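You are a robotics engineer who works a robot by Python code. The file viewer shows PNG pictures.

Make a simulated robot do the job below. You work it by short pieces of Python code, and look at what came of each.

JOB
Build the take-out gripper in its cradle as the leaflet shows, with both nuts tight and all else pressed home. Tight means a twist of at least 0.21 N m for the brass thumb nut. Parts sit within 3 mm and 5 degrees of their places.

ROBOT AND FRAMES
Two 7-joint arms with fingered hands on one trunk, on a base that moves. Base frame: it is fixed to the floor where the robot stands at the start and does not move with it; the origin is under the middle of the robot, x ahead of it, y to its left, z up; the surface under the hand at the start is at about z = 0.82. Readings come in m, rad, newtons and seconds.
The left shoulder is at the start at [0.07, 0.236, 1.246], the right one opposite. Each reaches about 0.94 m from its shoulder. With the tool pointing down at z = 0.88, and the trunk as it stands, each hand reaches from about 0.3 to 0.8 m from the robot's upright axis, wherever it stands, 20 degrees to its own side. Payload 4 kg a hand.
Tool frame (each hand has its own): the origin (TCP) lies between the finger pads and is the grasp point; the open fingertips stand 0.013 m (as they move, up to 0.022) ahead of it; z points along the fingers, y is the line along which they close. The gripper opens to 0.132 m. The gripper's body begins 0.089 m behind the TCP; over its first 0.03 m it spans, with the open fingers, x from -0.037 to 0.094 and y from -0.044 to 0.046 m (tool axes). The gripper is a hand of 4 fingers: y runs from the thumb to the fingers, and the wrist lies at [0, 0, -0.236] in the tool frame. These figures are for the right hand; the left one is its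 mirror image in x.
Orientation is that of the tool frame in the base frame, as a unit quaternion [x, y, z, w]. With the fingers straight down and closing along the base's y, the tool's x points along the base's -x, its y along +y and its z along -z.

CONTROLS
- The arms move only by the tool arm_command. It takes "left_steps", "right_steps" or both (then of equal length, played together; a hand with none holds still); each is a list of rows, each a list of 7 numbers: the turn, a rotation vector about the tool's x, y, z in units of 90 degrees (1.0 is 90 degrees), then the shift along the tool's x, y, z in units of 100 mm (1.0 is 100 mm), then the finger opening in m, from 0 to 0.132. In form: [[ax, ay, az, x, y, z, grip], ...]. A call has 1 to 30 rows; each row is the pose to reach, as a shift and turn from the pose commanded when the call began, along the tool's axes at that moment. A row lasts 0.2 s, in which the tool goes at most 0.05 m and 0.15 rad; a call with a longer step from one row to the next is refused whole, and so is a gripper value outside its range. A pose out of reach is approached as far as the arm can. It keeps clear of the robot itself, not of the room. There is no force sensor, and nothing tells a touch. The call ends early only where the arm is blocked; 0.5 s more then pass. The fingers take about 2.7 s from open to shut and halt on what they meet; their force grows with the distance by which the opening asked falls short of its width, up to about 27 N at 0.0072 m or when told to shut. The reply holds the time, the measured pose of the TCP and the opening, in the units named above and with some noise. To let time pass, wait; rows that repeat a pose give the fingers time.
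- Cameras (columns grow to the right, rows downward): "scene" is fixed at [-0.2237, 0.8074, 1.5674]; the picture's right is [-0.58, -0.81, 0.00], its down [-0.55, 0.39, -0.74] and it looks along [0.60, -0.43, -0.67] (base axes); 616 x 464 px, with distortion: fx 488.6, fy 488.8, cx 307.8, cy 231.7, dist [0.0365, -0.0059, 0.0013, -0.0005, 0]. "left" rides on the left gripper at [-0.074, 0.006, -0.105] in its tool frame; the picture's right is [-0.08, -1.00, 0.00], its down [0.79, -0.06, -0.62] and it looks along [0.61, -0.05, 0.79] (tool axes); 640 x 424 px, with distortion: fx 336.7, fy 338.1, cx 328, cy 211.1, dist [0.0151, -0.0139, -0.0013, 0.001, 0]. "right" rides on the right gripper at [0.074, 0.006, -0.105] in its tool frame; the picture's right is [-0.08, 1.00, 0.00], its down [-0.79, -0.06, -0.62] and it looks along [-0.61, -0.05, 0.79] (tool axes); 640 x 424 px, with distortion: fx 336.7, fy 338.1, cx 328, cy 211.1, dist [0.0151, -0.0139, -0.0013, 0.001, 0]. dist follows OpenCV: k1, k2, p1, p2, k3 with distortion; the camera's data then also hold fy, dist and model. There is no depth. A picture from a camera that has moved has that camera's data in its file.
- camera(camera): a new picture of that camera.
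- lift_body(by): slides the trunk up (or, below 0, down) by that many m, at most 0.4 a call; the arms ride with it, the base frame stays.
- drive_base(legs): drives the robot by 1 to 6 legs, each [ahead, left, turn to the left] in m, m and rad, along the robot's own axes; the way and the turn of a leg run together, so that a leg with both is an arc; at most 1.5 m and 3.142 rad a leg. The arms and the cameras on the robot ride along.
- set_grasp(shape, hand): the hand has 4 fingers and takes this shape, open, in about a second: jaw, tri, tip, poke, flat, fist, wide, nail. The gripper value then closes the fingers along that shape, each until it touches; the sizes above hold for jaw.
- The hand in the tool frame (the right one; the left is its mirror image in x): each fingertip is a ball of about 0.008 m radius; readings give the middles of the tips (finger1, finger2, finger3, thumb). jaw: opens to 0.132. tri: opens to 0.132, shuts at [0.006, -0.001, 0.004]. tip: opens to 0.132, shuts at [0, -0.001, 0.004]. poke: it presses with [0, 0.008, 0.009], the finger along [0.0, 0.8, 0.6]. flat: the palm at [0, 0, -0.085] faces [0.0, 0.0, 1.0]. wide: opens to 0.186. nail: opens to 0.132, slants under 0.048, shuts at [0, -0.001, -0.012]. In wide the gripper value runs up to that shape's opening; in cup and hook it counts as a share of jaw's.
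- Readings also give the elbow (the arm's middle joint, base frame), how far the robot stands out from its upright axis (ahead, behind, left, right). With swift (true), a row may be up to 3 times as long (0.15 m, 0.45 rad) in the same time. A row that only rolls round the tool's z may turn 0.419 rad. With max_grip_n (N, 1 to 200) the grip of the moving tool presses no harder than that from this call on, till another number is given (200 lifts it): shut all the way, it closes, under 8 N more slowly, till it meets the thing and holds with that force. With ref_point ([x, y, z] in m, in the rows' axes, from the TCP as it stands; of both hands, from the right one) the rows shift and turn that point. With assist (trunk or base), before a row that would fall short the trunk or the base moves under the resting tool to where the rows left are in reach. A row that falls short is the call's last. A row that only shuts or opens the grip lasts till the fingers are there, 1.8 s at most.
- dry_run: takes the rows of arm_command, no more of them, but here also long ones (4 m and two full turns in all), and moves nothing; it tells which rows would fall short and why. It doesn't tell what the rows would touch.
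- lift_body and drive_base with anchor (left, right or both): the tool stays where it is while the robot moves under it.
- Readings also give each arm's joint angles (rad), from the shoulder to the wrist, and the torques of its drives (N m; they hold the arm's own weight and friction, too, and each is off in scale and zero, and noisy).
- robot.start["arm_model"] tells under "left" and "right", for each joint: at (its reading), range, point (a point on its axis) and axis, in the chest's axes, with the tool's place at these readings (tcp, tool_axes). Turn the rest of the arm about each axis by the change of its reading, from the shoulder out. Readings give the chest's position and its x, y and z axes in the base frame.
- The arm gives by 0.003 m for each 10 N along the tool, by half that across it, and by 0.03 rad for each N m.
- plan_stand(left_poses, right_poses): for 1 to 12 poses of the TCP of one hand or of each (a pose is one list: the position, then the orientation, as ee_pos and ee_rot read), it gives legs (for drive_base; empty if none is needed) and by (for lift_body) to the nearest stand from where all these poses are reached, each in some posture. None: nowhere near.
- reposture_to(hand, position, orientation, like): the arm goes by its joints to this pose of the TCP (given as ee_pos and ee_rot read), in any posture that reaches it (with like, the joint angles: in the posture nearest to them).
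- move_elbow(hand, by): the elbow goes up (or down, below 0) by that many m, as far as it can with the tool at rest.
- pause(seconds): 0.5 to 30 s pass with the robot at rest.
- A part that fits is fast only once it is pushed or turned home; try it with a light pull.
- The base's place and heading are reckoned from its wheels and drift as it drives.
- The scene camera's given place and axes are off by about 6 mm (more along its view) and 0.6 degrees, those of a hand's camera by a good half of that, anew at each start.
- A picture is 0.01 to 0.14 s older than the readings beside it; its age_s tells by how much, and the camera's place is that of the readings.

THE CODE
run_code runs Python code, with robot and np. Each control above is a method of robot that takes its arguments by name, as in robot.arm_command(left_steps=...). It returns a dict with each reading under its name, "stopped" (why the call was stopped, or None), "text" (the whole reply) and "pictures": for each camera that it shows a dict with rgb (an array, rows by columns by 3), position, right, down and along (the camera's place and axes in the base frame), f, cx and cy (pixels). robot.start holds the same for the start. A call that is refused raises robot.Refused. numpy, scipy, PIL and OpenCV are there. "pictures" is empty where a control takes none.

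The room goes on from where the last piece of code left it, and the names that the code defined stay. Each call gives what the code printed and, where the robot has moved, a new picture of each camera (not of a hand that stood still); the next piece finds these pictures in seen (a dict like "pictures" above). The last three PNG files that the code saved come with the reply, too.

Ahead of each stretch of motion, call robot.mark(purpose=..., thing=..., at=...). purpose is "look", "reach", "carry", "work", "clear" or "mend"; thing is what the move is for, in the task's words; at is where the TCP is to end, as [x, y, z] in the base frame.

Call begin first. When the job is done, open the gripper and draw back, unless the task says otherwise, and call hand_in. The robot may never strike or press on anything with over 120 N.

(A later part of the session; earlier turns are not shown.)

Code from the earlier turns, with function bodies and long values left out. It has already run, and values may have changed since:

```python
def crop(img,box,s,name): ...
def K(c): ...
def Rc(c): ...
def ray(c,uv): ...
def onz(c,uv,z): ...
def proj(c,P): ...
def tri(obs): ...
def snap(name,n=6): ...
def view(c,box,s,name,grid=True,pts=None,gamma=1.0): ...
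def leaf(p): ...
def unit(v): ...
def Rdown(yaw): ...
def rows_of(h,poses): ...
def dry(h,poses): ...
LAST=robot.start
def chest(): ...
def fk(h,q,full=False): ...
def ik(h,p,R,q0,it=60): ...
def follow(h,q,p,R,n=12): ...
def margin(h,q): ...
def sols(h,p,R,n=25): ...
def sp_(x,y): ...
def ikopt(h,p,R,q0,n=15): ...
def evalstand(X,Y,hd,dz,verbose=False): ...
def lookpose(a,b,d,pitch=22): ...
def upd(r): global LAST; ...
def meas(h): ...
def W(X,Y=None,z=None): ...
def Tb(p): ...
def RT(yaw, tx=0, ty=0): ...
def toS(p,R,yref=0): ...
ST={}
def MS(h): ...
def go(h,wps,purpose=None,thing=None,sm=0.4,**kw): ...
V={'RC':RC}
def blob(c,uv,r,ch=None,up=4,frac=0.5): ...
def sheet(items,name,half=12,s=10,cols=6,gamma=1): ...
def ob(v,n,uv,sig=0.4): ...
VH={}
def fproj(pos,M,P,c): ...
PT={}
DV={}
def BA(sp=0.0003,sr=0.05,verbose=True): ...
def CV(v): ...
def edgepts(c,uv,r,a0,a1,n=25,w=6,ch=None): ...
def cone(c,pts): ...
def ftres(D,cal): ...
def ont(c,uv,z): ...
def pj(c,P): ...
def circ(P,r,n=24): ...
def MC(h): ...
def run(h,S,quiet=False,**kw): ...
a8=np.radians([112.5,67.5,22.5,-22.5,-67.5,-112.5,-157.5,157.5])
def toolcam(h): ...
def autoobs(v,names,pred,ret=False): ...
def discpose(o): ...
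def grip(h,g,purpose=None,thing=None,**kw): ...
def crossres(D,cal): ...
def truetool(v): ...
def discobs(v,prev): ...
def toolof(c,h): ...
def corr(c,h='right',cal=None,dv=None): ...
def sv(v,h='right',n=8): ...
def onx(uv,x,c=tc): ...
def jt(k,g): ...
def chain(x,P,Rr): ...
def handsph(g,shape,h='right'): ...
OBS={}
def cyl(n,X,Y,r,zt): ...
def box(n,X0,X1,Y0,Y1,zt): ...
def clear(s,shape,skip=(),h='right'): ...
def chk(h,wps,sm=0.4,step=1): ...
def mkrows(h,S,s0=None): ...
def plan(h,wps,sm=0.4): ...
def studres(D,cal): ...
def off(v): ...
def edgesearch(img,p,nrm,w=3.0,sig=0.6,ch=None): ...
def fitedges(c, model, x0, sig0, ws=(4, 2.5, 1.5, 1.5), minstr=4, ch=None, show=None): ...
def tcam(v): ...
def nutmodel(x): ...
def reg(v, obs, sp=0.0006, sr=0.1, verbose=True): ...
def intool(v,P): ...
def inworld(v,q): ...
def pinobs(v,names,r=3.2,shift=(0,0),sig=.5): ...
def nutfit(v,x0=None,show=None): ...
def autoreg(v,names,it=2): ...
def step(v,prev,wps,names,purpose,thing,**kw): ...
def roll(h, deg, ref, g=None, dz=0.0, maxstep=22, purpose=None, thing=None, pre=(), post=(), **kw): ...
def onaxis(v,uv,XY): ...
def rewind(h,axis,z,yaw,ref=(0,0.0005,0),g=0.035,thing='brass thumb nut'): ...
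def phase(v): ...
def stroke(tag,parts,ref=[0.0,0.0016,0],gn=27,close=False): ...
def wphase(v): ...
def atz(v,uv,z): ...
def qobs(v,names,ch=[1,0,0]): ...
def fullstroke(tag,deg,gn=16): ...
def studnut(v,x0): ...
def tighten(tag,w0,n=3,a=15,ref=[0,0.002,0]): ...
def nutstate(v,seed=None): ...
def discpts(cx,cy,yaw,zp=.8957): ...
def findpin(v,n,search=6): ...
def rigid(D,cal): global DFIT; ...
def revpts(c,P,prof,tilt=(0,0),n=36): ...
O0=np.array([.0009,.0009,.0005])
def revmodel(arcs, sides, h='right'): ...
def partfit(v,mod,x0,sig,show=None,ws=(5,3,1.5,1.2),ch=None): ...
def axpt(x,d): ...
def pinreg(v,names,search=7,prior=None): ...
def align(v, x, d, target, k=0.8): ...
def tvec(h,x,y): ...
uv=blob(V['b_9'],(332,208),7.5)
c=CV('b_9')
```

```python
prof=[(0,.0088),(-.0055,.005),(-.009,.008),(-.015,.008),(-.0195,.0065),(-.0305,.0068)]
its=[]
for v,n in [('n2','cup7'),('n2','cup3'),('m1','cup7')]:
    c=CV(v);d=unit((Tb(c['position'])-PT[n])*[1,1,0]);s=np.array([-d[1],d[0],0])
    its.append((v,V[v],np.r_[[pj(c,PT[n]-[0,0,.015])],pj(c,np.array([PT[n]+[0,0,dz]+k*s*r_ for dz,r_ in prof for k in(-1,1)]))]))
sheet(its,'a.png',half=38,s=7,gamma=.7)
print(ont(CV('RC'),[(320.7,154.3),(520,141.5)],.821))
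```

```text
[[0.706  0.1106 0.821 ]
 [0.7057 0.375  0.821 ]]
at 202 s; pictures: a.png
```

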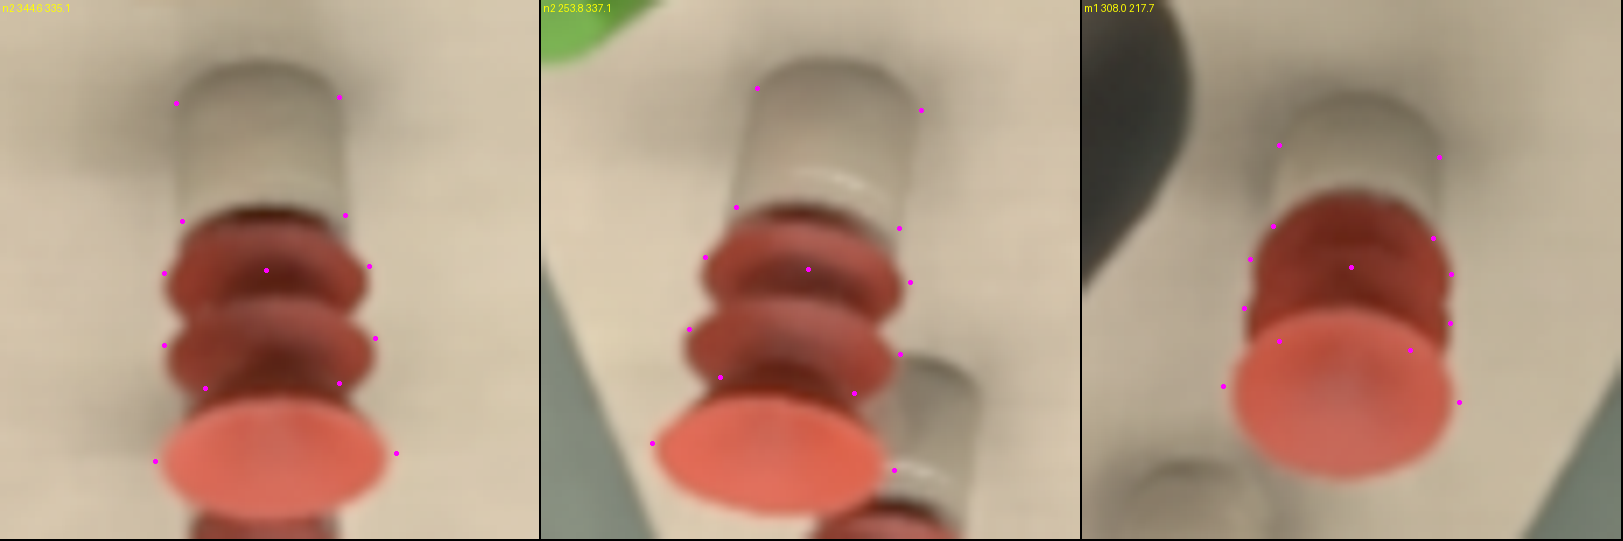

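```python
OBS.pop('b1');DC=PT['QH'].copy();ZD=0.8883
cyl('hub',DC[0],DC[1],.016,.9046);cyl('fitB',DC[0],DC[1],.011,.921);cyl('fitT',DC[0],DC[1],.007,.929)
for i in range(8): cyl('pin%d'%i,*PT['Q%d'%i][:2],.003,.897);cyl('cup%d'%i,*PT['cup%d'%i][:2],.0083,.857)
for k in range(14): box('leaf%d'%k,.704+k*.0113,1.0,.108,.54,.82+.02*(k+1))
_hs=handsph
def handsph(g,shape,h='right'):
    S=np.r_[_hs(g,shape),[[.078,.006,-.112,.02],[.05,0,-.115,.02],[0,0,-.115,.045]]]
    if h=='left': S[:,0]*=-1
    return S
def ranges(res,th):
    out=[];cur=None
    for y,c_ in res:
        if c_>=th:
            if cur is None: cur=[y,y,y,c_]
            cur[1]=y
            if c_>cur[3]: cur[2:]=[y,float(c_)]
        elif cur: out.append(cur);cur=None
    if cur: out.append(cur)
    return ['%d..%d(%d:%.0f)'%tuple(o) for o in out]
A5=[6,4,2,0];A6=[7,5,3,1]
print(np.degrees(a8))
HB=.0215;GO=.023
YS=range(-180,180,4)
for i in A5:
    print('pin',i,ranges([(y,clear(np.r_[PT['Q%d'%i][:2],ZD+HB+.004,y,0,0,GO],'tip',['pin%d'%i])[0]) for y in YS],3))
for i in A5: cyl('on%d'%i,*PT['Q%d'%i][:2],.0083,ZD+.031)
for i in A6: cyl('on%d'%i,*PT['Q%d'%i][:2],.0083,ZD+.031)
for i in A5: print('pin (all on)',i,ranges([(y,clear(np.r_[PT['Q%d'%i][:2],ZD+HB+.004,y,0,0,GO],'tip',['pin%d'%i,'on%d'%i]+['on%d'%j for j in A6])[0]) for y in YS],3))
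for i in A6:
    print('pin',i,ranges([(y,clear(np.r_[PT['Q%d'%i][:2],ZD+HB+.004,y,0,0,GO],'tip',['pin%d'%i,'on%d'%i])[0]) for y in YS],1.5))
for i in range(8): OBS.pop('on%d'%i)
gone=[]
for i in [7,6,5,4,3,2,1,0]:
    gone.append('cup%d'%i);print('cup',i,ranges([(y,clear(np.r_[PT['cup%d'%i][:2],.826+HB+.004,y,0,0,.026],'tip',gone)[0]) for y in YS],4))
```

```text
[ 112.5   67.5   22.5  -22.5  -67.5 -112.5 -157.5  157.5]
pin 6 ['-180..-116(-152:10)', '-104..-100(-100:3)', '-32..84(20:10)', '144..176(160:9)']
pin 4 ['-128..-92(-108:8)', '-20..-8(-20:5)', '56..176(108:10)']
pin 2 ['-180..-96(-160:10)', '-36..80(28:10)', '148..176(164:10)']
pin 0 ['-124..-4(-72:10)', '52..88(72:8)', '160..172(160:5)']
pin (all on) 6 ['-180..-144(-152:10)', '-116..-116(-116:3)', '-24..-16(-20:6)', '8..84(20:10)', '144..176(160:9)']
pin (all on) 4 ['-128..-92(-108:8)', '-20..-16(-20:5)', '64..72(68:5)', '100..176(108:10)']
pin (all on) 2 ['-172..-96(-160:10)', '-36..36(28:10)', '64..72(64:3)', '156..164(160:6)']
pin (all on) 0 ['-116..-108(-112:5)', '-80..-4(-72:10)', '52..88(72:8)', '160..164(160:5)']
pin 7 ['40..44(40:3)', '92..100(96:3)']
pin 5 ['-176..-172(-176:2)', '128..136(132:3)']
pin 3 ['-140..-136(-140:3)', '-88..-80(-84:3)']
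pin 1 ['-52..-44(-48:3)', '4..8(4:2)']
cup 7 ['-140..-140(-140:5)', '32..84(48:16)', '100..156(136:11)']
cup 6 ['-132..-132(-132:6)', '32..84(48:15)', '96..156(132:15)']
cup 5 ['-48..-48(-48:6)', '32..84(48:15)', '100..156(132:15)']
cup 4 ['-180..-176(-180:15)', '-64..80(-4:36)', '100..176(164:30)']
cup 3 ['-144..-92(-108:24)', '32..148(88:32)']
cup 2 ['-152..-128(-132:12)', '32..156(64:23)']
cup 1 ['32..156(64:23)']
cup 0 ['-180..-160(-180:25)', '-20..176(12:45)']
at 202 s; pictures: none, as the robot has not moved
```

```python
def topfit(v,P,r_,ws=(5,2.5,1.2),a0=0,a1=350,ch=None):
    # image place of the centre of a level circle of known radius near table point P
    c=dict(CV(v));c['rgb']=V[v]['rgb'];a=np.radians(np.linspace(a0,a1,30))
    if a1-a0<340: d=Tb(c['position'])-P;a=a+np.arctan2(d[1],d[0])
    U=np.c_[np.cos(a),np.sin(a),0*a];T=W(np.c_[-np.sin(a),np.cos(a),0*a])
    x,sd,e,ok=fitedges(c,lambda x:(W(U*x[2]+[x[0],x[1],P[2]]),T),[P[0],P[1],r_],[.003,.003,.0002],ws=ws,minstr=3,ch=ch)
    return pj(c,[x[0],x[1],P[2]]),e,ok,x
def hidden(v,P,r_=0.006):
    c=CV(v);uv=pj(c,P)
    if not(15<uv[0]<625 and 15<uv[1]<409): return True
    h=VH.get(v,'right');p,R=truetool(v);tips=V[v]['tips'];g=tips[1][1]-tips[3][1]-.018
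    S=_hs(g,'tip' if LAST[h+'_shape']=='tip' else 'jaw',h);Pw=p+R.apply(S[:,:3]);d=W(P)-c['position'];L=np.linalg.norm(d);d/=L
    t=(Pw-c['position'])@d;dist=np.linalg.norm(Pw-c['position']-t[:,None]*d,axis=1)
    return bool(np.any((dist<S[:,3]+r_*t/L+.001)&(t<L)))
ONTRAY=list(range(8))
def trayreg(v,i):
    DV[v]=np.zeros(6)
    for k in range(2):
        obs=[];nm_=[]
        for j in ONTRAY:
            P=PT['cup%d'%j]
            if j!=i and hidden(v,P,.009): continue
            uv,e,ok,x=topfit(v,P,.0082)
            if e<.35 and ok>.8: obs.append((P,uv,.4));nm_.append(j)
        reg(v,obs,sp=.0006,verbose=k==1)
    print('used',nm_);off(v);q=intool(v,PT['cup%d'%i]);print('cup top in tool',(q*1e3).round(2));return q
def to_cup(i,yaw,hb,first=[]):
    p=PT['cup%d'%i];s=ST['right']
    mid=(s[:2]*.45+p[:2]*.55)
    return go('right',first+[dict(X=mid[0],Y=mid[1],z=0.945,yaw=s[3]*.35+yaw*.65,tx=0,ty=0,g=0.026),dict(p=[p[0]-O0[0],p[1]-O0[1],0.890],yaw=yaw),dict(z=0.826+hb+.004-O0[2],v=0.08)],'reach','red suction cup')
r=go('right',[dict(g=0.029,dz=-0.001,T=0.4),dict(z=0.95,v=0.1)],'clear','big brass fitting');sv('b_10')
r=to_cup(7,48,.0215)
sv('c7a');q=trayreg('c7a',7)
view(V['c7a'],(200,100,480,424),3,'a.png',gamma=.7,pts=pj(CV('c7a'),np.concatenate([circ(PT['cup%d'%j],.0082,10) for j in ONTRAY])))
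view(V['b_10'],(180,0,480,260),3,'b.png',gamma=.7)
```

```text
t 203.6 cmd [  0.4381  -0.0541   0.95   -45.       1.6197   0.417    0.029 ] | err rd [0.6 0.6 1. ] [-0.27  0.19 -0.27] cam [1.5 2.8 1.1] [-0.2   0.21 -0.08] w 0.0287 
    q [ 2.08  0.98 -2.12  2.21 -1.29  0.12  1.98] tau [15.34 -5.32  8.09 -1.17  0.04 -0.25  0.2 ]
t 207.2 cmd [ 0.5964  0.0718  0.851  48.      0.      0.      0.026 ] | err rd [0.6 1.7 0.9] [-0.33  0.25 -0.05] cam [ 0.3 -0.4  2. ] [-0.32  0.13 -0.04] w 0.0273 
    q [ 1.79  0.34 -2.22  1.45 -1.02  0.26  0.3 ] tau [23.74 -0.62  7.89 -1.31  0.   -0.4   0.26]
c7a dv [ 0.68 -0.   -1.19] [-0.11  0.04 -0.01] res [[-0.2, 0.1], [0.0, -0.7], [0.1, -0.2], [0.3, 0.1], [-0.2, 0.3]]
used [0, 1, 2, 6, 7]
true-cmd [1.08 0.48 0.25] [-0.33  0.12 -0.14]
cup top in tool [-0.19  0.4  -5.69]
at 207 s; pictures: scene, right, a.png, b.png
```

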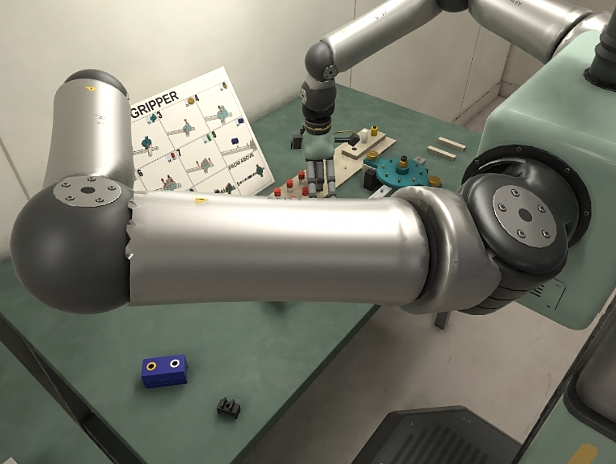

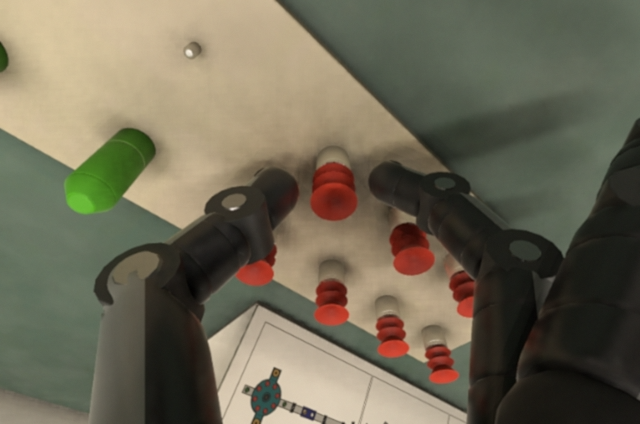

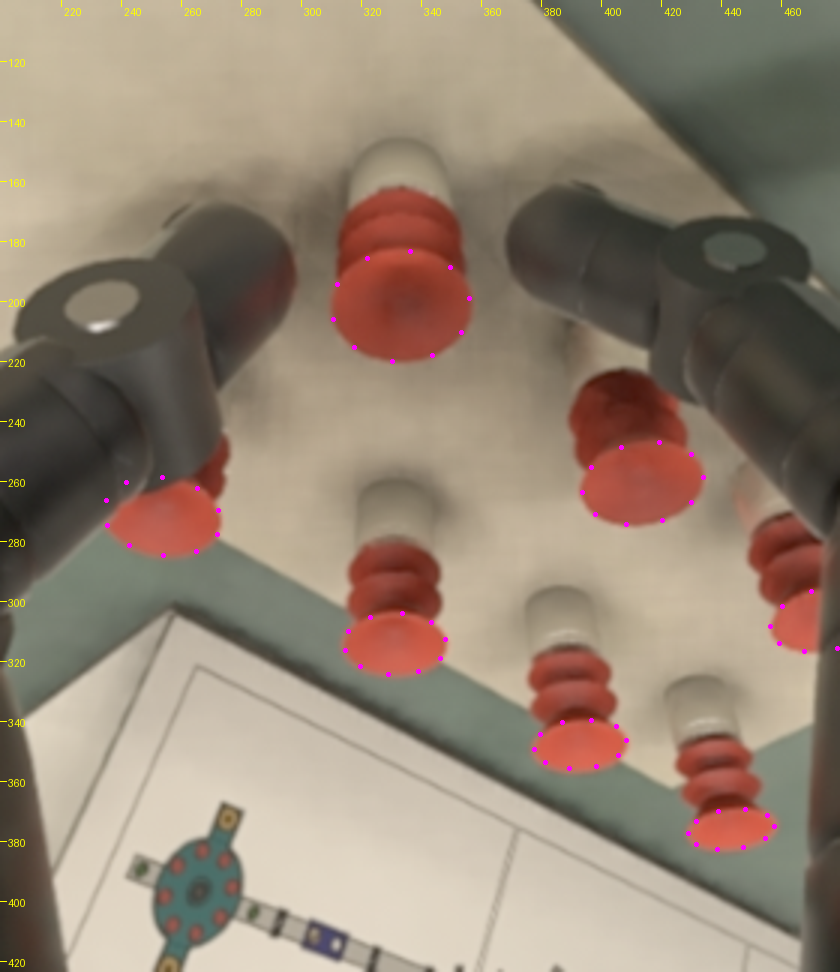

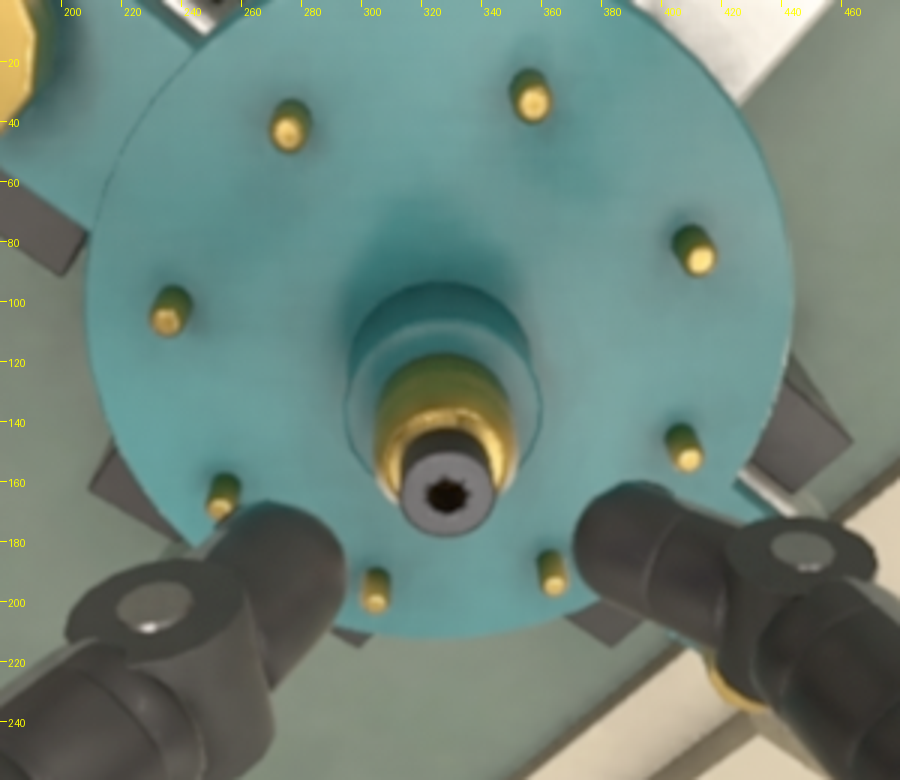

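```python
pinreg('b_10',['Q0','Q1','Q2','Q3','Q4','Q6','Q7'])
z,e=onaxis('b_10',blob(V['b_10'],(328.3,164.3),6),PT['QH']);PT['FT']=np.r_[PT['QH'][:2],z];print(PT['FT'],e)
def cupmodel(dT): return revmodel([(dT,0,348),(dT+.0305,-70,70)],[(dT+.024,dT+.029)])
CUP={}
def cup_pre(v,q,show=None):
    dT=q[2]-.004;m=cupmodel(dT)
    x=partfit(v,m,[q[0],q[1],.004,0,0,.0082,.0067,.0068],[.001,.001,1e-5,.003,.003,.0002,.0004,.0004],show=show,ws=(3,2,1.2));CUP.update(dT=dT,m=m,x0=x);return x
def cup_in(v,show=None,x0=None):
    x=partfit(v,CUP['m'],CUP['x0'],[.0004,.003,.001,.1,.1,1e-6,1e-6,1e-6],show=show,ws=(8,5,2.5,1.2));CUP['x']=x;return x
def carry_cup(pin,yaw,hb,gap=.004):
    s=ST['right'];p=PT['Q%d'%pin];zt=.8968+gap+hb+.004-O0[2];d=unit(np.r_[s[:2]-p[:2]])
    return go('right',[dict(dz=0.011,v=0.05),dict(z=0.90,v=0.18),dict(X=s[0]*.7+p[0]*.3,Y=s[1]*.7+p[1]*.3,z=0.962,yaw=s[3]*.6+yaw*.4),dict(X=p[0]-O0[0]+d[0]*.008,Y=p[1]-O0[1]+d[1]*.008,z=0.964,yaw=yaw),dict(X=p[0]-O0[0],Y=p[1]-O0[1],z=0.95,v=0.1),dict(z=zt,v=0.06)],'carry','red suction cup')
cup_pre('c7a',q,'a.png')
r=grip('right',0.004,max_grip_n=15);sv('c7b');cup_in('c7b');ONTRAY.remove(7);OBS.pop('cup7')
assert r['right_gripper_width']>.008
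r=carry_cup(2,30,.0215);sv('c7c');x=cup_in('c7c','b.png')
view(V['c7c'],(60,0,600,300),2.8,'c.png',gamma=.7,pts=pj(corr(V['c7c']),np.array([PT['Q%d'%i] for i in range(8)]+[PT['FT'],PT['studF']])))
```

```text
b_10 dv [-0.23  0.04 -0.26] [-0.02  0.01  0.01] res [[-0.0, -0.1], [-0.1, -0.1], [0.0, -0.2], [-0.3, 0.0], [0.1, 0.3], [-0.1, 0.1], [0.3, 0.1]]
true-cmd [0.88 1.82 0.77] [-0.22  0.19 -0.19]
[ 0.4397 -0.0539  0.9285] 8.482668505633382e-05
c7a part mm [-0.09  0.48  4.  ] tilt [ 0.  -0.2] r [8.39 6.85 6.78] sd [0.06 0.03 0.01] [0.1 0.3] e 0.1 1.0
t 208.7 cmd [ 0.5964  0.0718  0.851  48.      0.      0.      0.004 ] | err rd [0.5 1.5 1. ] [-0.33  0.25 -0.05] cam [ 0.2 -0.5  2.1] [-0.36  0.13 -0.03] w 0.0143 
    q [ 1.79  0.35 -2.22  1.46 -1.02  0.26  0.3 ] tau [24.41 -0.74  7.53 -2.3  -0.08 -0.32  0.14]
c7b part mm [ 0.18 -0.68  2.82] tilt [-0.4  0.3] r [8.39 6.85 6.78] sd [0.18 0.03 0.25] [0.1 0.2] e 0.12 1.0
t 211.5 cmd [ 0.4799 -0.0366  0.9258 30.      0.      0.      0.004 ] | err rd [1.4 0.  1.3] [-0.08  0.26 -0.2 ] cam [0.8 1.  0.4] [ 0.01  0.37 -0.05] w 0.014 
    q [ 2.04  0.82 -2.2   2.03 -1.19  0.16  0.63] tau [17.3  -3.85  8.12 -1.68  0.04 -0.4   0.12]
c7c part mm [ 0.06 -0.64  2.79] tilt [-0.1 -0.4] r [8.39 6.85 6.78] sd [0.17 0.04 0.26] [0.1 0.2] e 0.18 1.0
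at 211 s; pictures: scene, right, a.png, b.png, c.png
```

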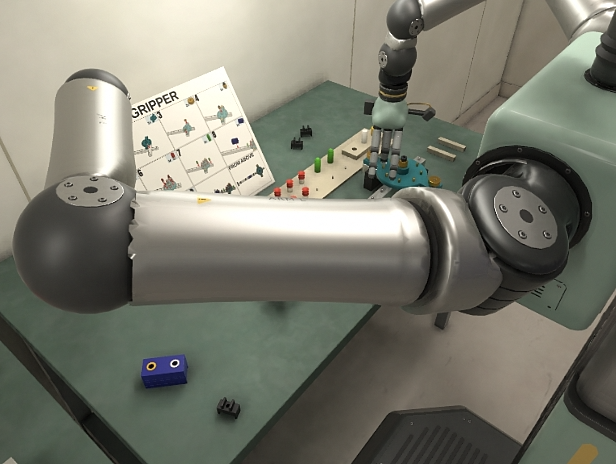

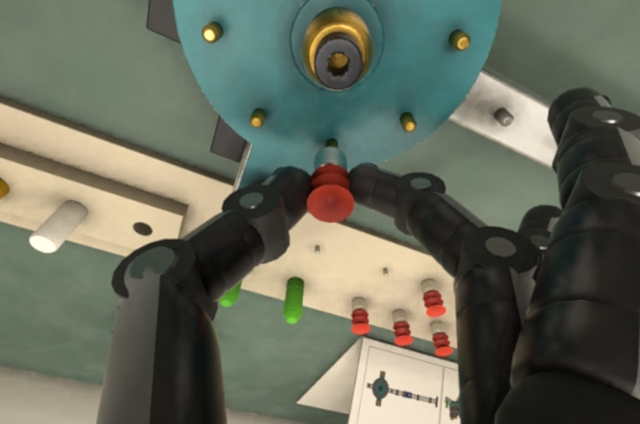

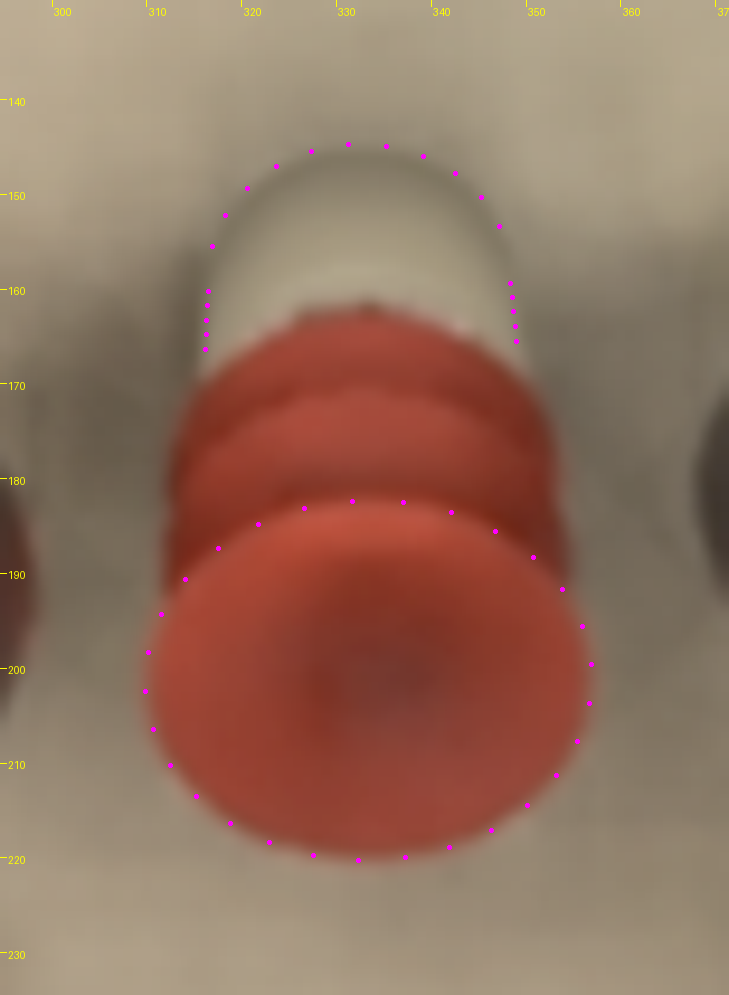

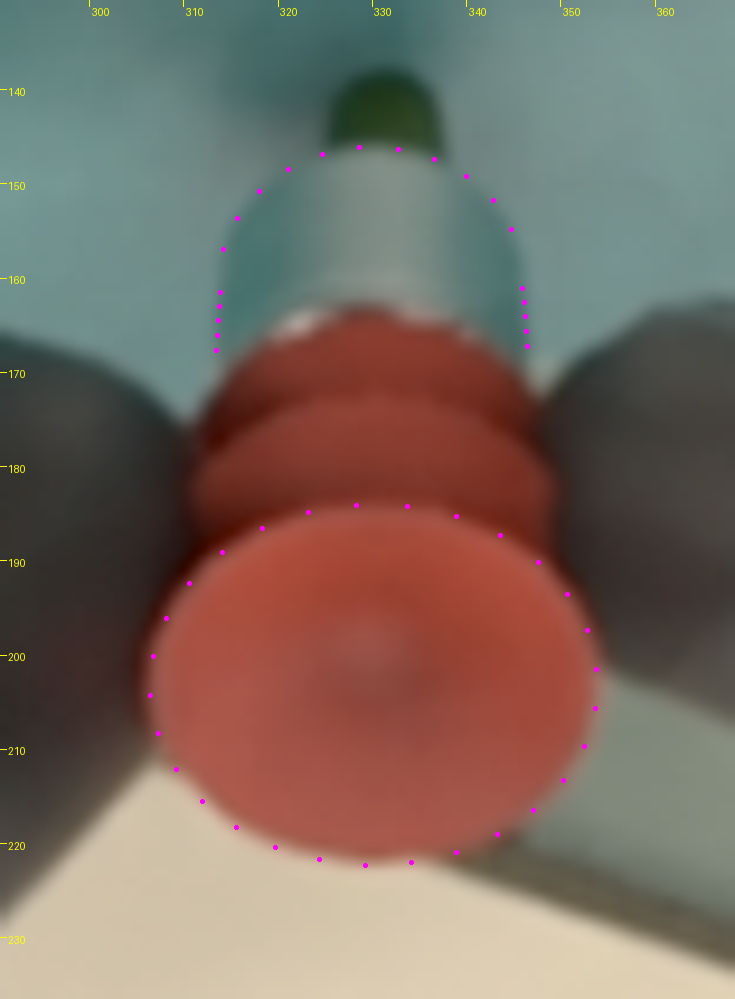

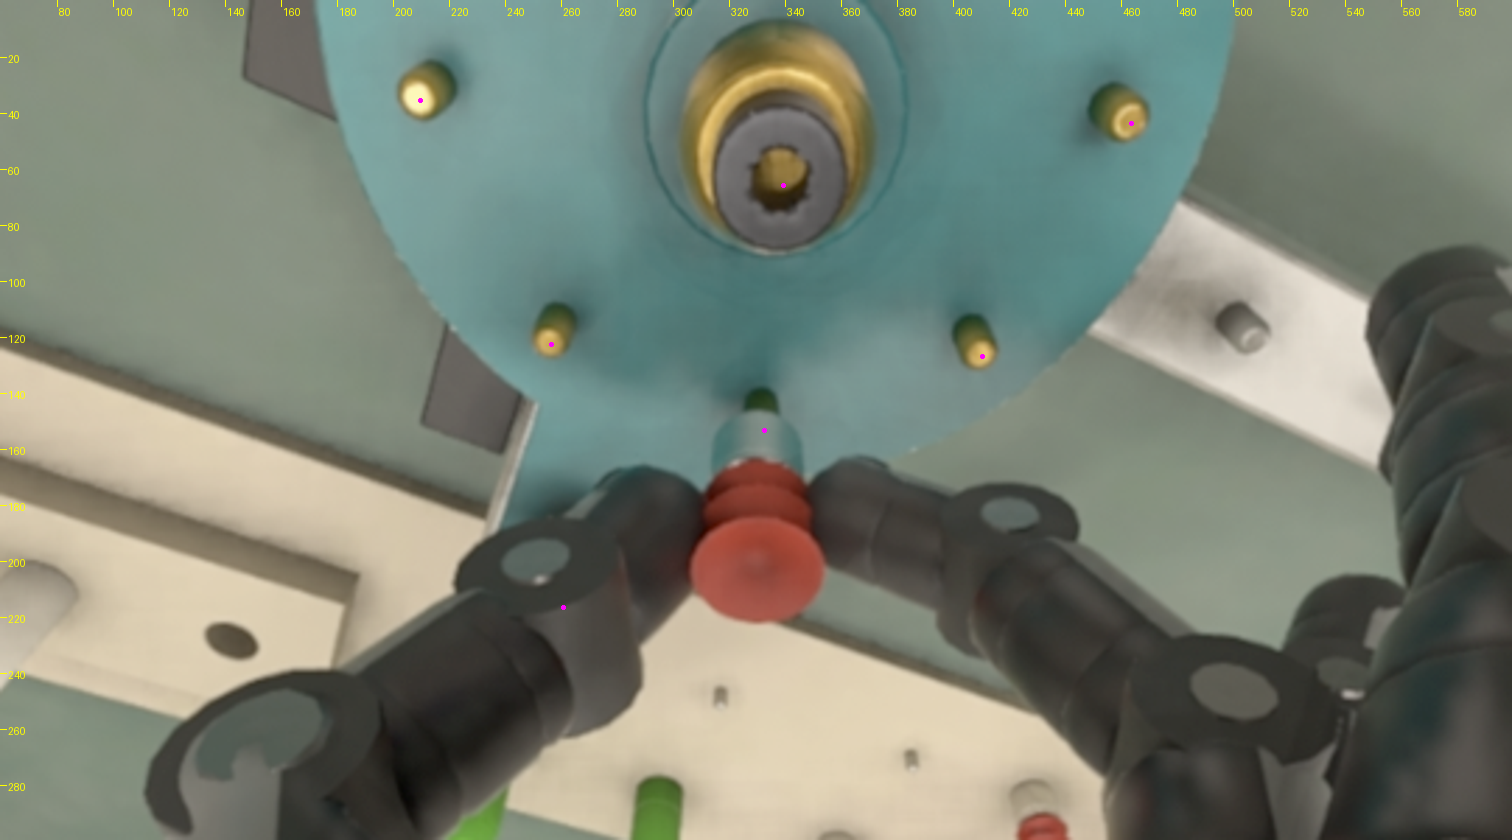

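```python
import inspect
pinreg('c7c',['Q0','Q1','Q3','Q4'])
x=CUP['x']
d,h=align('c7c',x,CUP['dT']+.0305,PT['Q2']);print(d,h)
c=CV('c7c')
pts=np.array([pj(c,PT['Q%d'%i]) for i in range(8)])
view(V['c7c'],[0,0,640,424],2,'a.png',pts=pts)
```

```text
c7c dv [-0.    0.39  0.1 ] [ 0.    0.01 -0.03] res [[0.2, 0.1], [-0.3, 0.0], [0.2, -0.0], [-0.1, -0.1]]
true-cmd [1.18 0.9  0.95] [-0.06  0.3  -0.12]
tip [ 0.4816 -0.0363  0.9032] miss [-0.78  0.52 -6.33] delta [-0.59  0.58  0.  ] [ 0.   -0.46 -0.14]
{'dX': np.float64(-0.0005866843976554126), 'dY': np.float64(0.0005788761467934722), 'dtx': np.float64(-0.46025969625608365), 'dty': np.float64(-0.1405408567953576)} 0.006326863278987682
at 211 s; pictures: a.png
```

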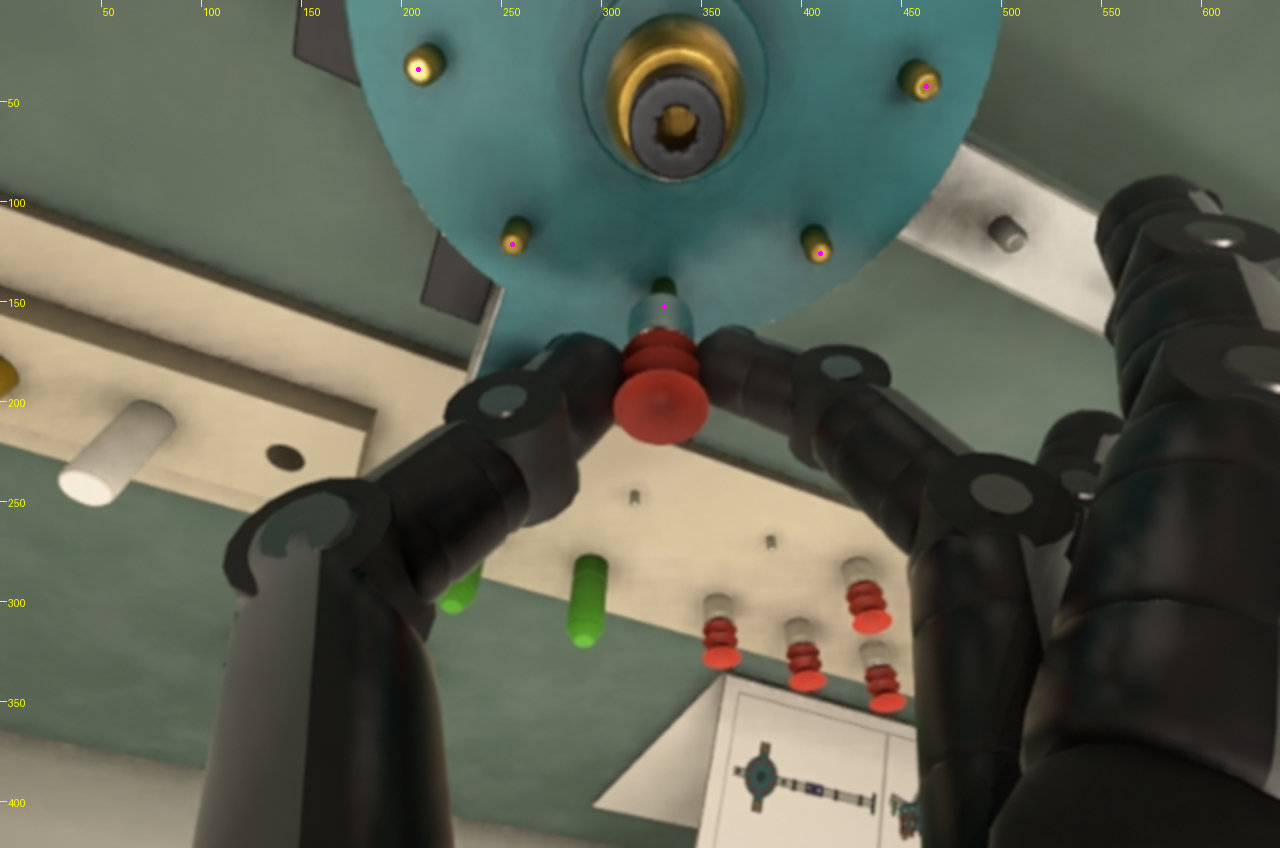

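```python
b=tvec('right',0.0002,0);print(b)
```

```text
{'dX': np.float64(-0.00017320508075688773), 'dY': np.float64(-9.999999999999999e-05)}
at 211 s; pictures: none, as the robot has not moved
```

```python
def enter(h_,d,ht,depth,thing,bx=0.0002,v=0.03):
    b=tvec(h_,bx if h_=='right' else -bx,0);d=dict(d);d['dX']+=b['dX'];d['dY']+=b['dY']
    z0=ST[h_][2]
    return go(h_,[dict(d,z=z0-max(ht-0.002,0),v=0.04,T=0.2),dict(z=z0-ht-depth,v=v)],'carry',thing)
enter('right',d,h,0.0035,'red suction cup')
sv('c7d');pinreg('c7d',['Q0','Q1','Q3','Q4']);x=cup_in('c7d');align('c7d',x,CUP['dT']+.0305,PT['Q2'])
view(V['c7d'],[260,100,400,240],7,'a.png',gamma=.7)
```

```text
t 212.7 cmd [ 0.4792 -0.0362  0.916  30.     -0.4603 -0.1405  0.004 ] | err rd [ 0.5  0.9 -0.3] [-0.18  0.31 -0.46] cam [0.4 0.1 0.2] [-0.13  0.37 -0.22] w 0.014 
    q [ 2.02  0.81 -2.2   2.02 -1.18  0.14  0.63] tau [17.89 -4.64  8.23 -0.62  0.06 -0.35  0.23]
c7d dv [0.73 0.46 0.85] [-0.    0.01 -0.  ] res [[0.3, -0.1], [-0.5, 0.2], [0.3, 0.1], [-0.2, -0.0]]
true-cmd [1.31 0.76 0.82] [-0.16  0.33 -0.34]
c7d part mm [-0.08 -0.65  2.84] tilt [-0.1 -0.8] r [8.39 6.85 6.78] sd [0.17 0.04 0.26] [0.2 0.2] e 0.2 1.0
tip [ 0.4811 -0.0359  0.8932] miss [-0.23  0.18  3.68] delta [-0.06  0.2   0.  ] [ 0.   -0.42 -0.05]
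at 213 s; pictures: scene, right, a.png
```

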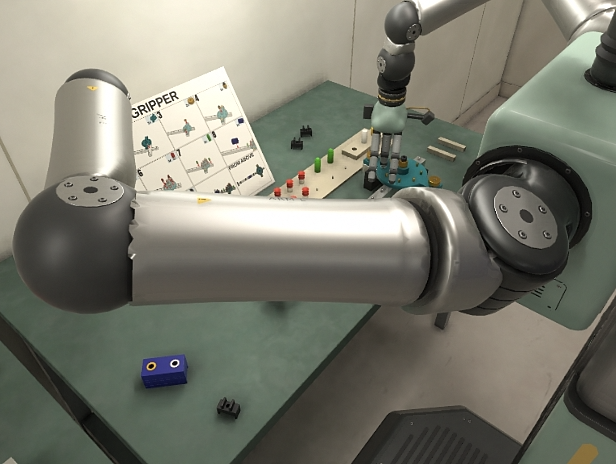

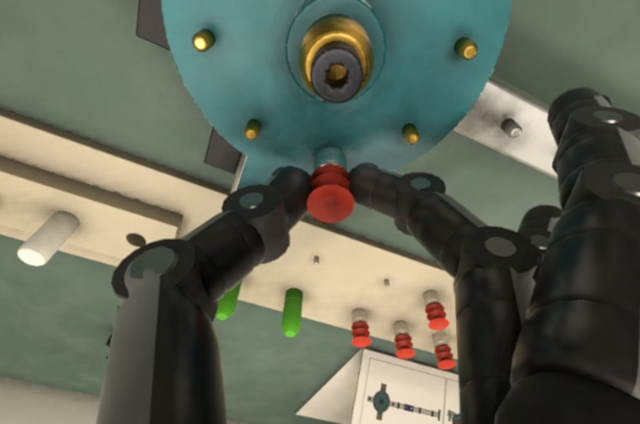

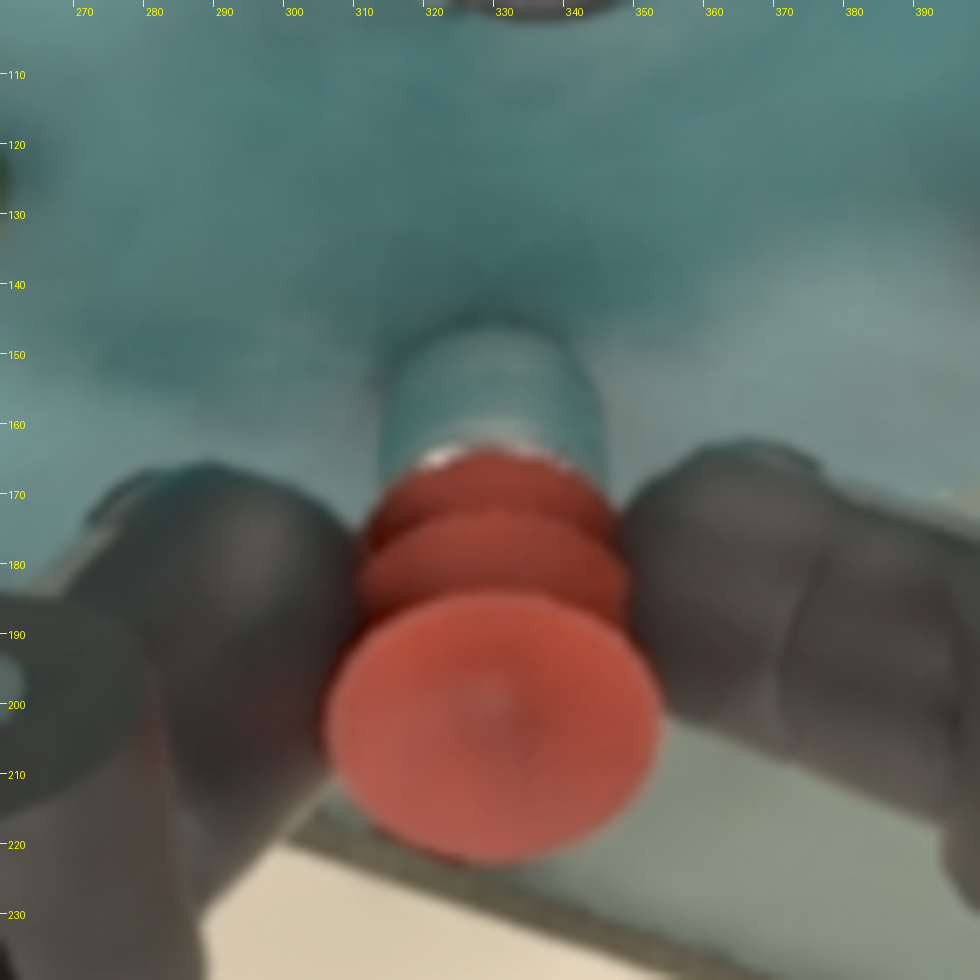

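```python
go('right',[dict(dz=-0.0095,v=0.02)],'work','red suction cup')
sv('c7e');pinreg('c7e',['Q0','Q1','Q3','Q4']);x=cup_in('c7e');align('c7e',x,CUP['dT']+.0305,PT['Q2'])
view(V['c7e'],[260,100,400,240],7,'a.png',gamma=.7)
```

```text
t 213.8 cmd [ 0.4792 -0.0362  0.9065 30.     -0.4603 -0.1405  0.004 ] | err rd [1.1 0.8 5.6] [-0.08  0.41 -0.33] cam [-0.2  1.4  5.2] [-0.14  0.32 -0.22] w 0.0142 
    q [ 2.    0.8  -2.2   2.01 -1.17  0.13  0.63] tau [14.72 -3.55  6.6  -0.99  0.49 -0.59  0.18]
c7e dv [ 0.97 -0.22 -0.55] [ 0.   -0.01  0.  ] res [[0.1, -0.2], [-0.7, 0.2], [0.2, 0.0], [0.1, 0.0]]
true-cmd [1.34 0.61 4.85] [-0.11  0.37 -0.27]
c7e part mm [-0.97 -0.66  2.75] tilt [ 0.2 -3.2] r [8.39 6.85 6.78] sd [0.23 0.05 0.32] [0.2 0.2] e 0.33 0.98
tip [ 0.4827 -0.0353  0.8878] miss [-1.83 -0.46  9.04] delta [-0.93 -0.12  0.07] [ 0.01 -2.18 -0.82]
at 214 s; pictures: scene, right, a.png
```

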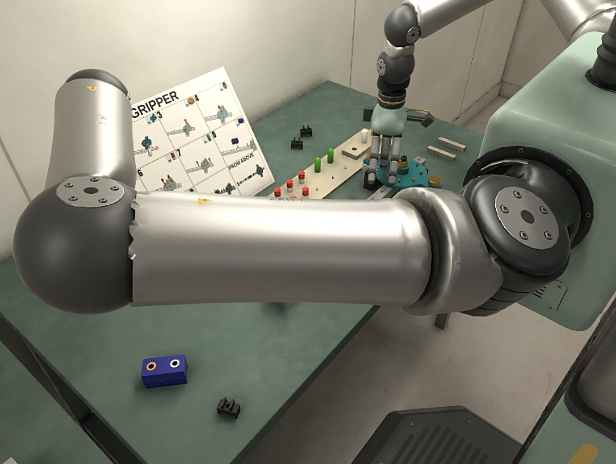

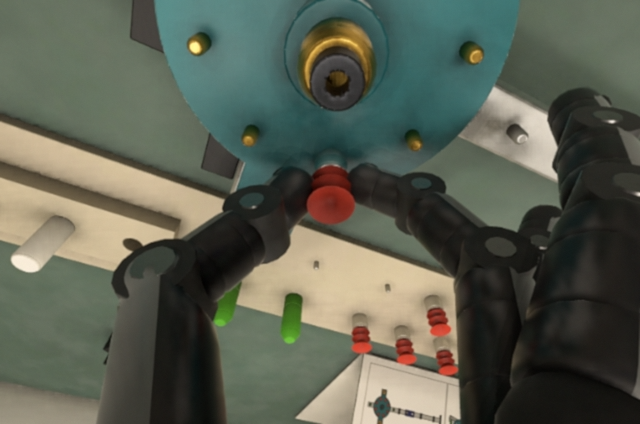

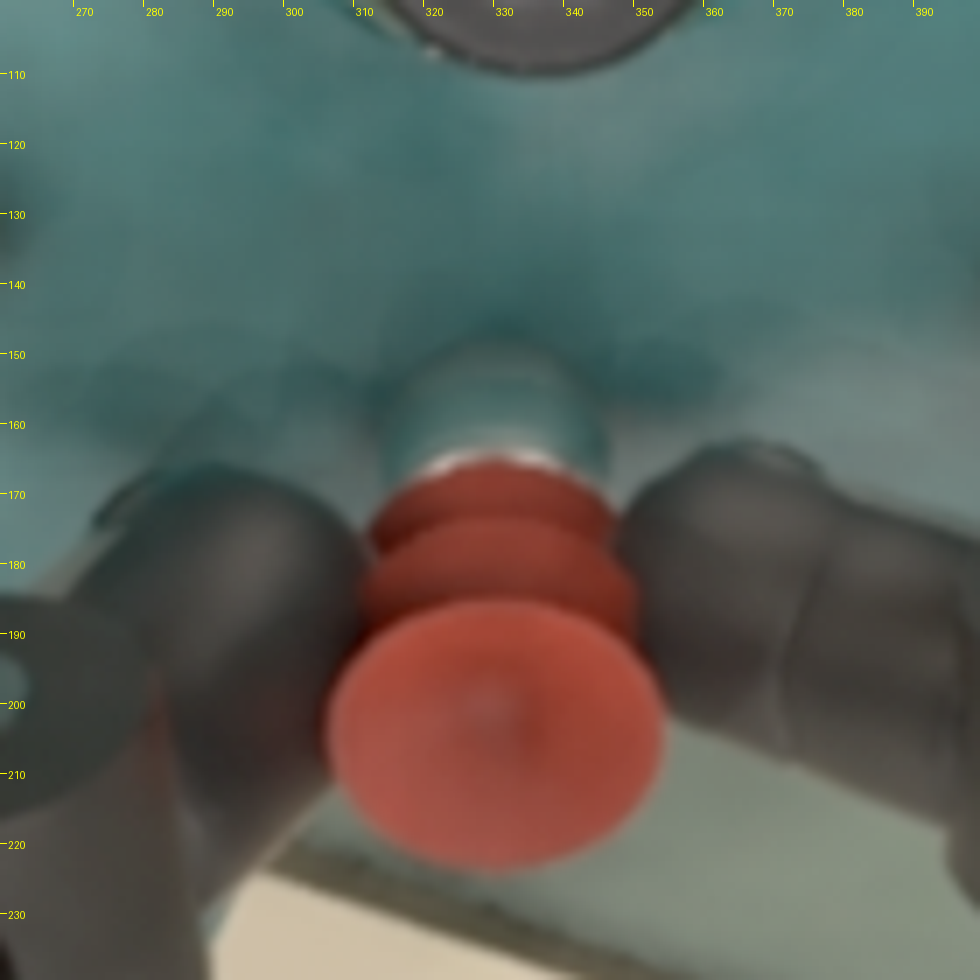

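```python
go('right',[dict(z=0.9128,v=0.02)],'work','red suction cup')
sv('c7f');pinreg('c7f',['Q0','Q1','Q3','Q4']);x=cup_in('c7f');align('c7f',x,CUP['dT']+.0305,PT['Q2'])
view(V['c7f'],[260,100,400,240],7,'a.png',gamma=.7)
```

```text
t 214.8 cmd [ 0.4792 -0.0362  0.9128 30.     -0.4603 -0.1405  0.004 ] | err rd [ 1.4  1.3 -1.7] [-0.08  0.28 -0.23] cam [ 1.  -1.3 -0.6] [-0.15  0.2  -0.33] w 0.014 
    q [ 2.    0.81 -2.2   2.02 -1.18  0.14  0.63] tau [20.6  -2.76  9.16 -1.18 -0.35 -0.62  0.22]
c7f dv [0.05 0.5  0.65] [ 0.01  0.01 -0.02] res [[0.3, -0.3], [-0.9, 0.7], [0.4, -0.0], [-0.1, -0.1]]
true-cmd [ 1.35  0.49 -0.48] [-0.14  0.23 -0.27]
c7f part mm [-1.1  -0.47  3.98] tilt [-0.2 -3.3] r [8.39 6.85 6.78] sd [0.23 0.05 0.32] [0.3 0.2] e 0.33 0.94
tip [ 0.4826 -0.0351  0.8876] miss [-1.79 -0.7   9.28] delta [-0.91 -0.2   0.07] [ 0.   -2.02 -1.16]
at 215 s; pictures: scene, a.png
```

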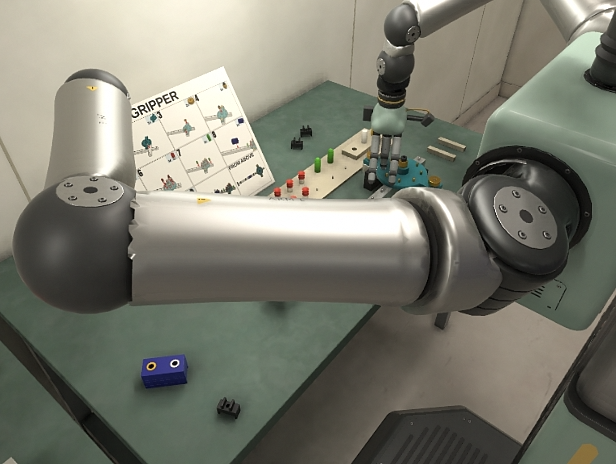

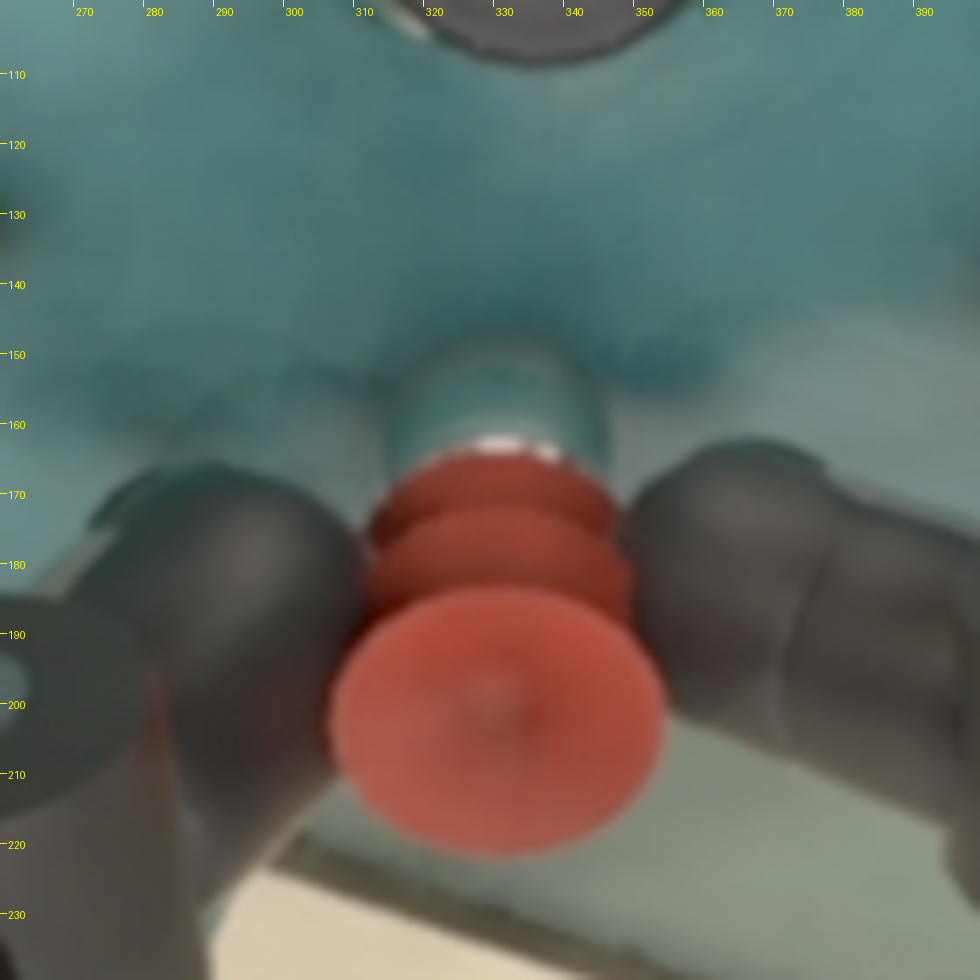

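```python
def release(h_,g,thing): return grip(h_,g,'clear',thing)
PLACED=[2];cyl('on2',PT['Q2'][0],PT['Q2'][1],.0083,.919)
release('right',0.026,'red suction cup')
to_cup(6,48,.0215,first=[dict(z=0.935,v=0.12),dict(z=0.947,dX=0.012,dY=0.012)])
sv('c6a');q=trayreg('c6a',6);x=cup_pre('c6a',q)
```

```text
t 216.3 cmd [ 0.4792 -0.0362  0.9128 30.     -0.4603 -0.1405  0.026 ] | err rd [ 1.4 -0.1  1.3] [-0.08  0.29 -0.34] cam [2.2 0.4 0.3] [-0.12  0.31 -0.23] w 0.0265 
    q [ 2.01  0.81 -2.2   2.02 -1.18  0.14  0.63] tau [18.   -3.8   7.98  0.15  0.   -0.33  0.15]
t 219.2 cmd [ 0.5956  0.1171  0.851  48.      0.      0.      0.026 ] | err rd [1.2 2.2 0.6] [ 0.09 -0.15 -0.29] cam [0.4 0.4 0.1] [-0.02 -0.16 -0.19] w 0.0265 
    q [ 1.77  0.24 -2.18  1.4  -1.05  0.28  0.34] tau [24.63  0.01  7.42 -1.6  -0.07 -0.44  0.2 ]
c6a dv [ 0.45  0.05 -1.49] [-0.04  0.04 -0.1 ] res [[-0.3, 0.1], [-0.1, -0.6], [-0.1, 0.1], [0.3, 0.2]]
used [0, 1, 5, 6]
true-cmd [ 1.23  1.25 -1.15] [-0.07 -0.2  -0.27]
cup top in tool [ 0.52  0.01 -6.77]
c6a part mm [ 0.55 -0.11  4.  ] tilt [ 0.  -0.2] r [8.42 6.71 6.79] sd [0.07 0.03 0.01] [0.1 0.3] e 0.1 1.0
at 219 s; pictures: scene, right
```

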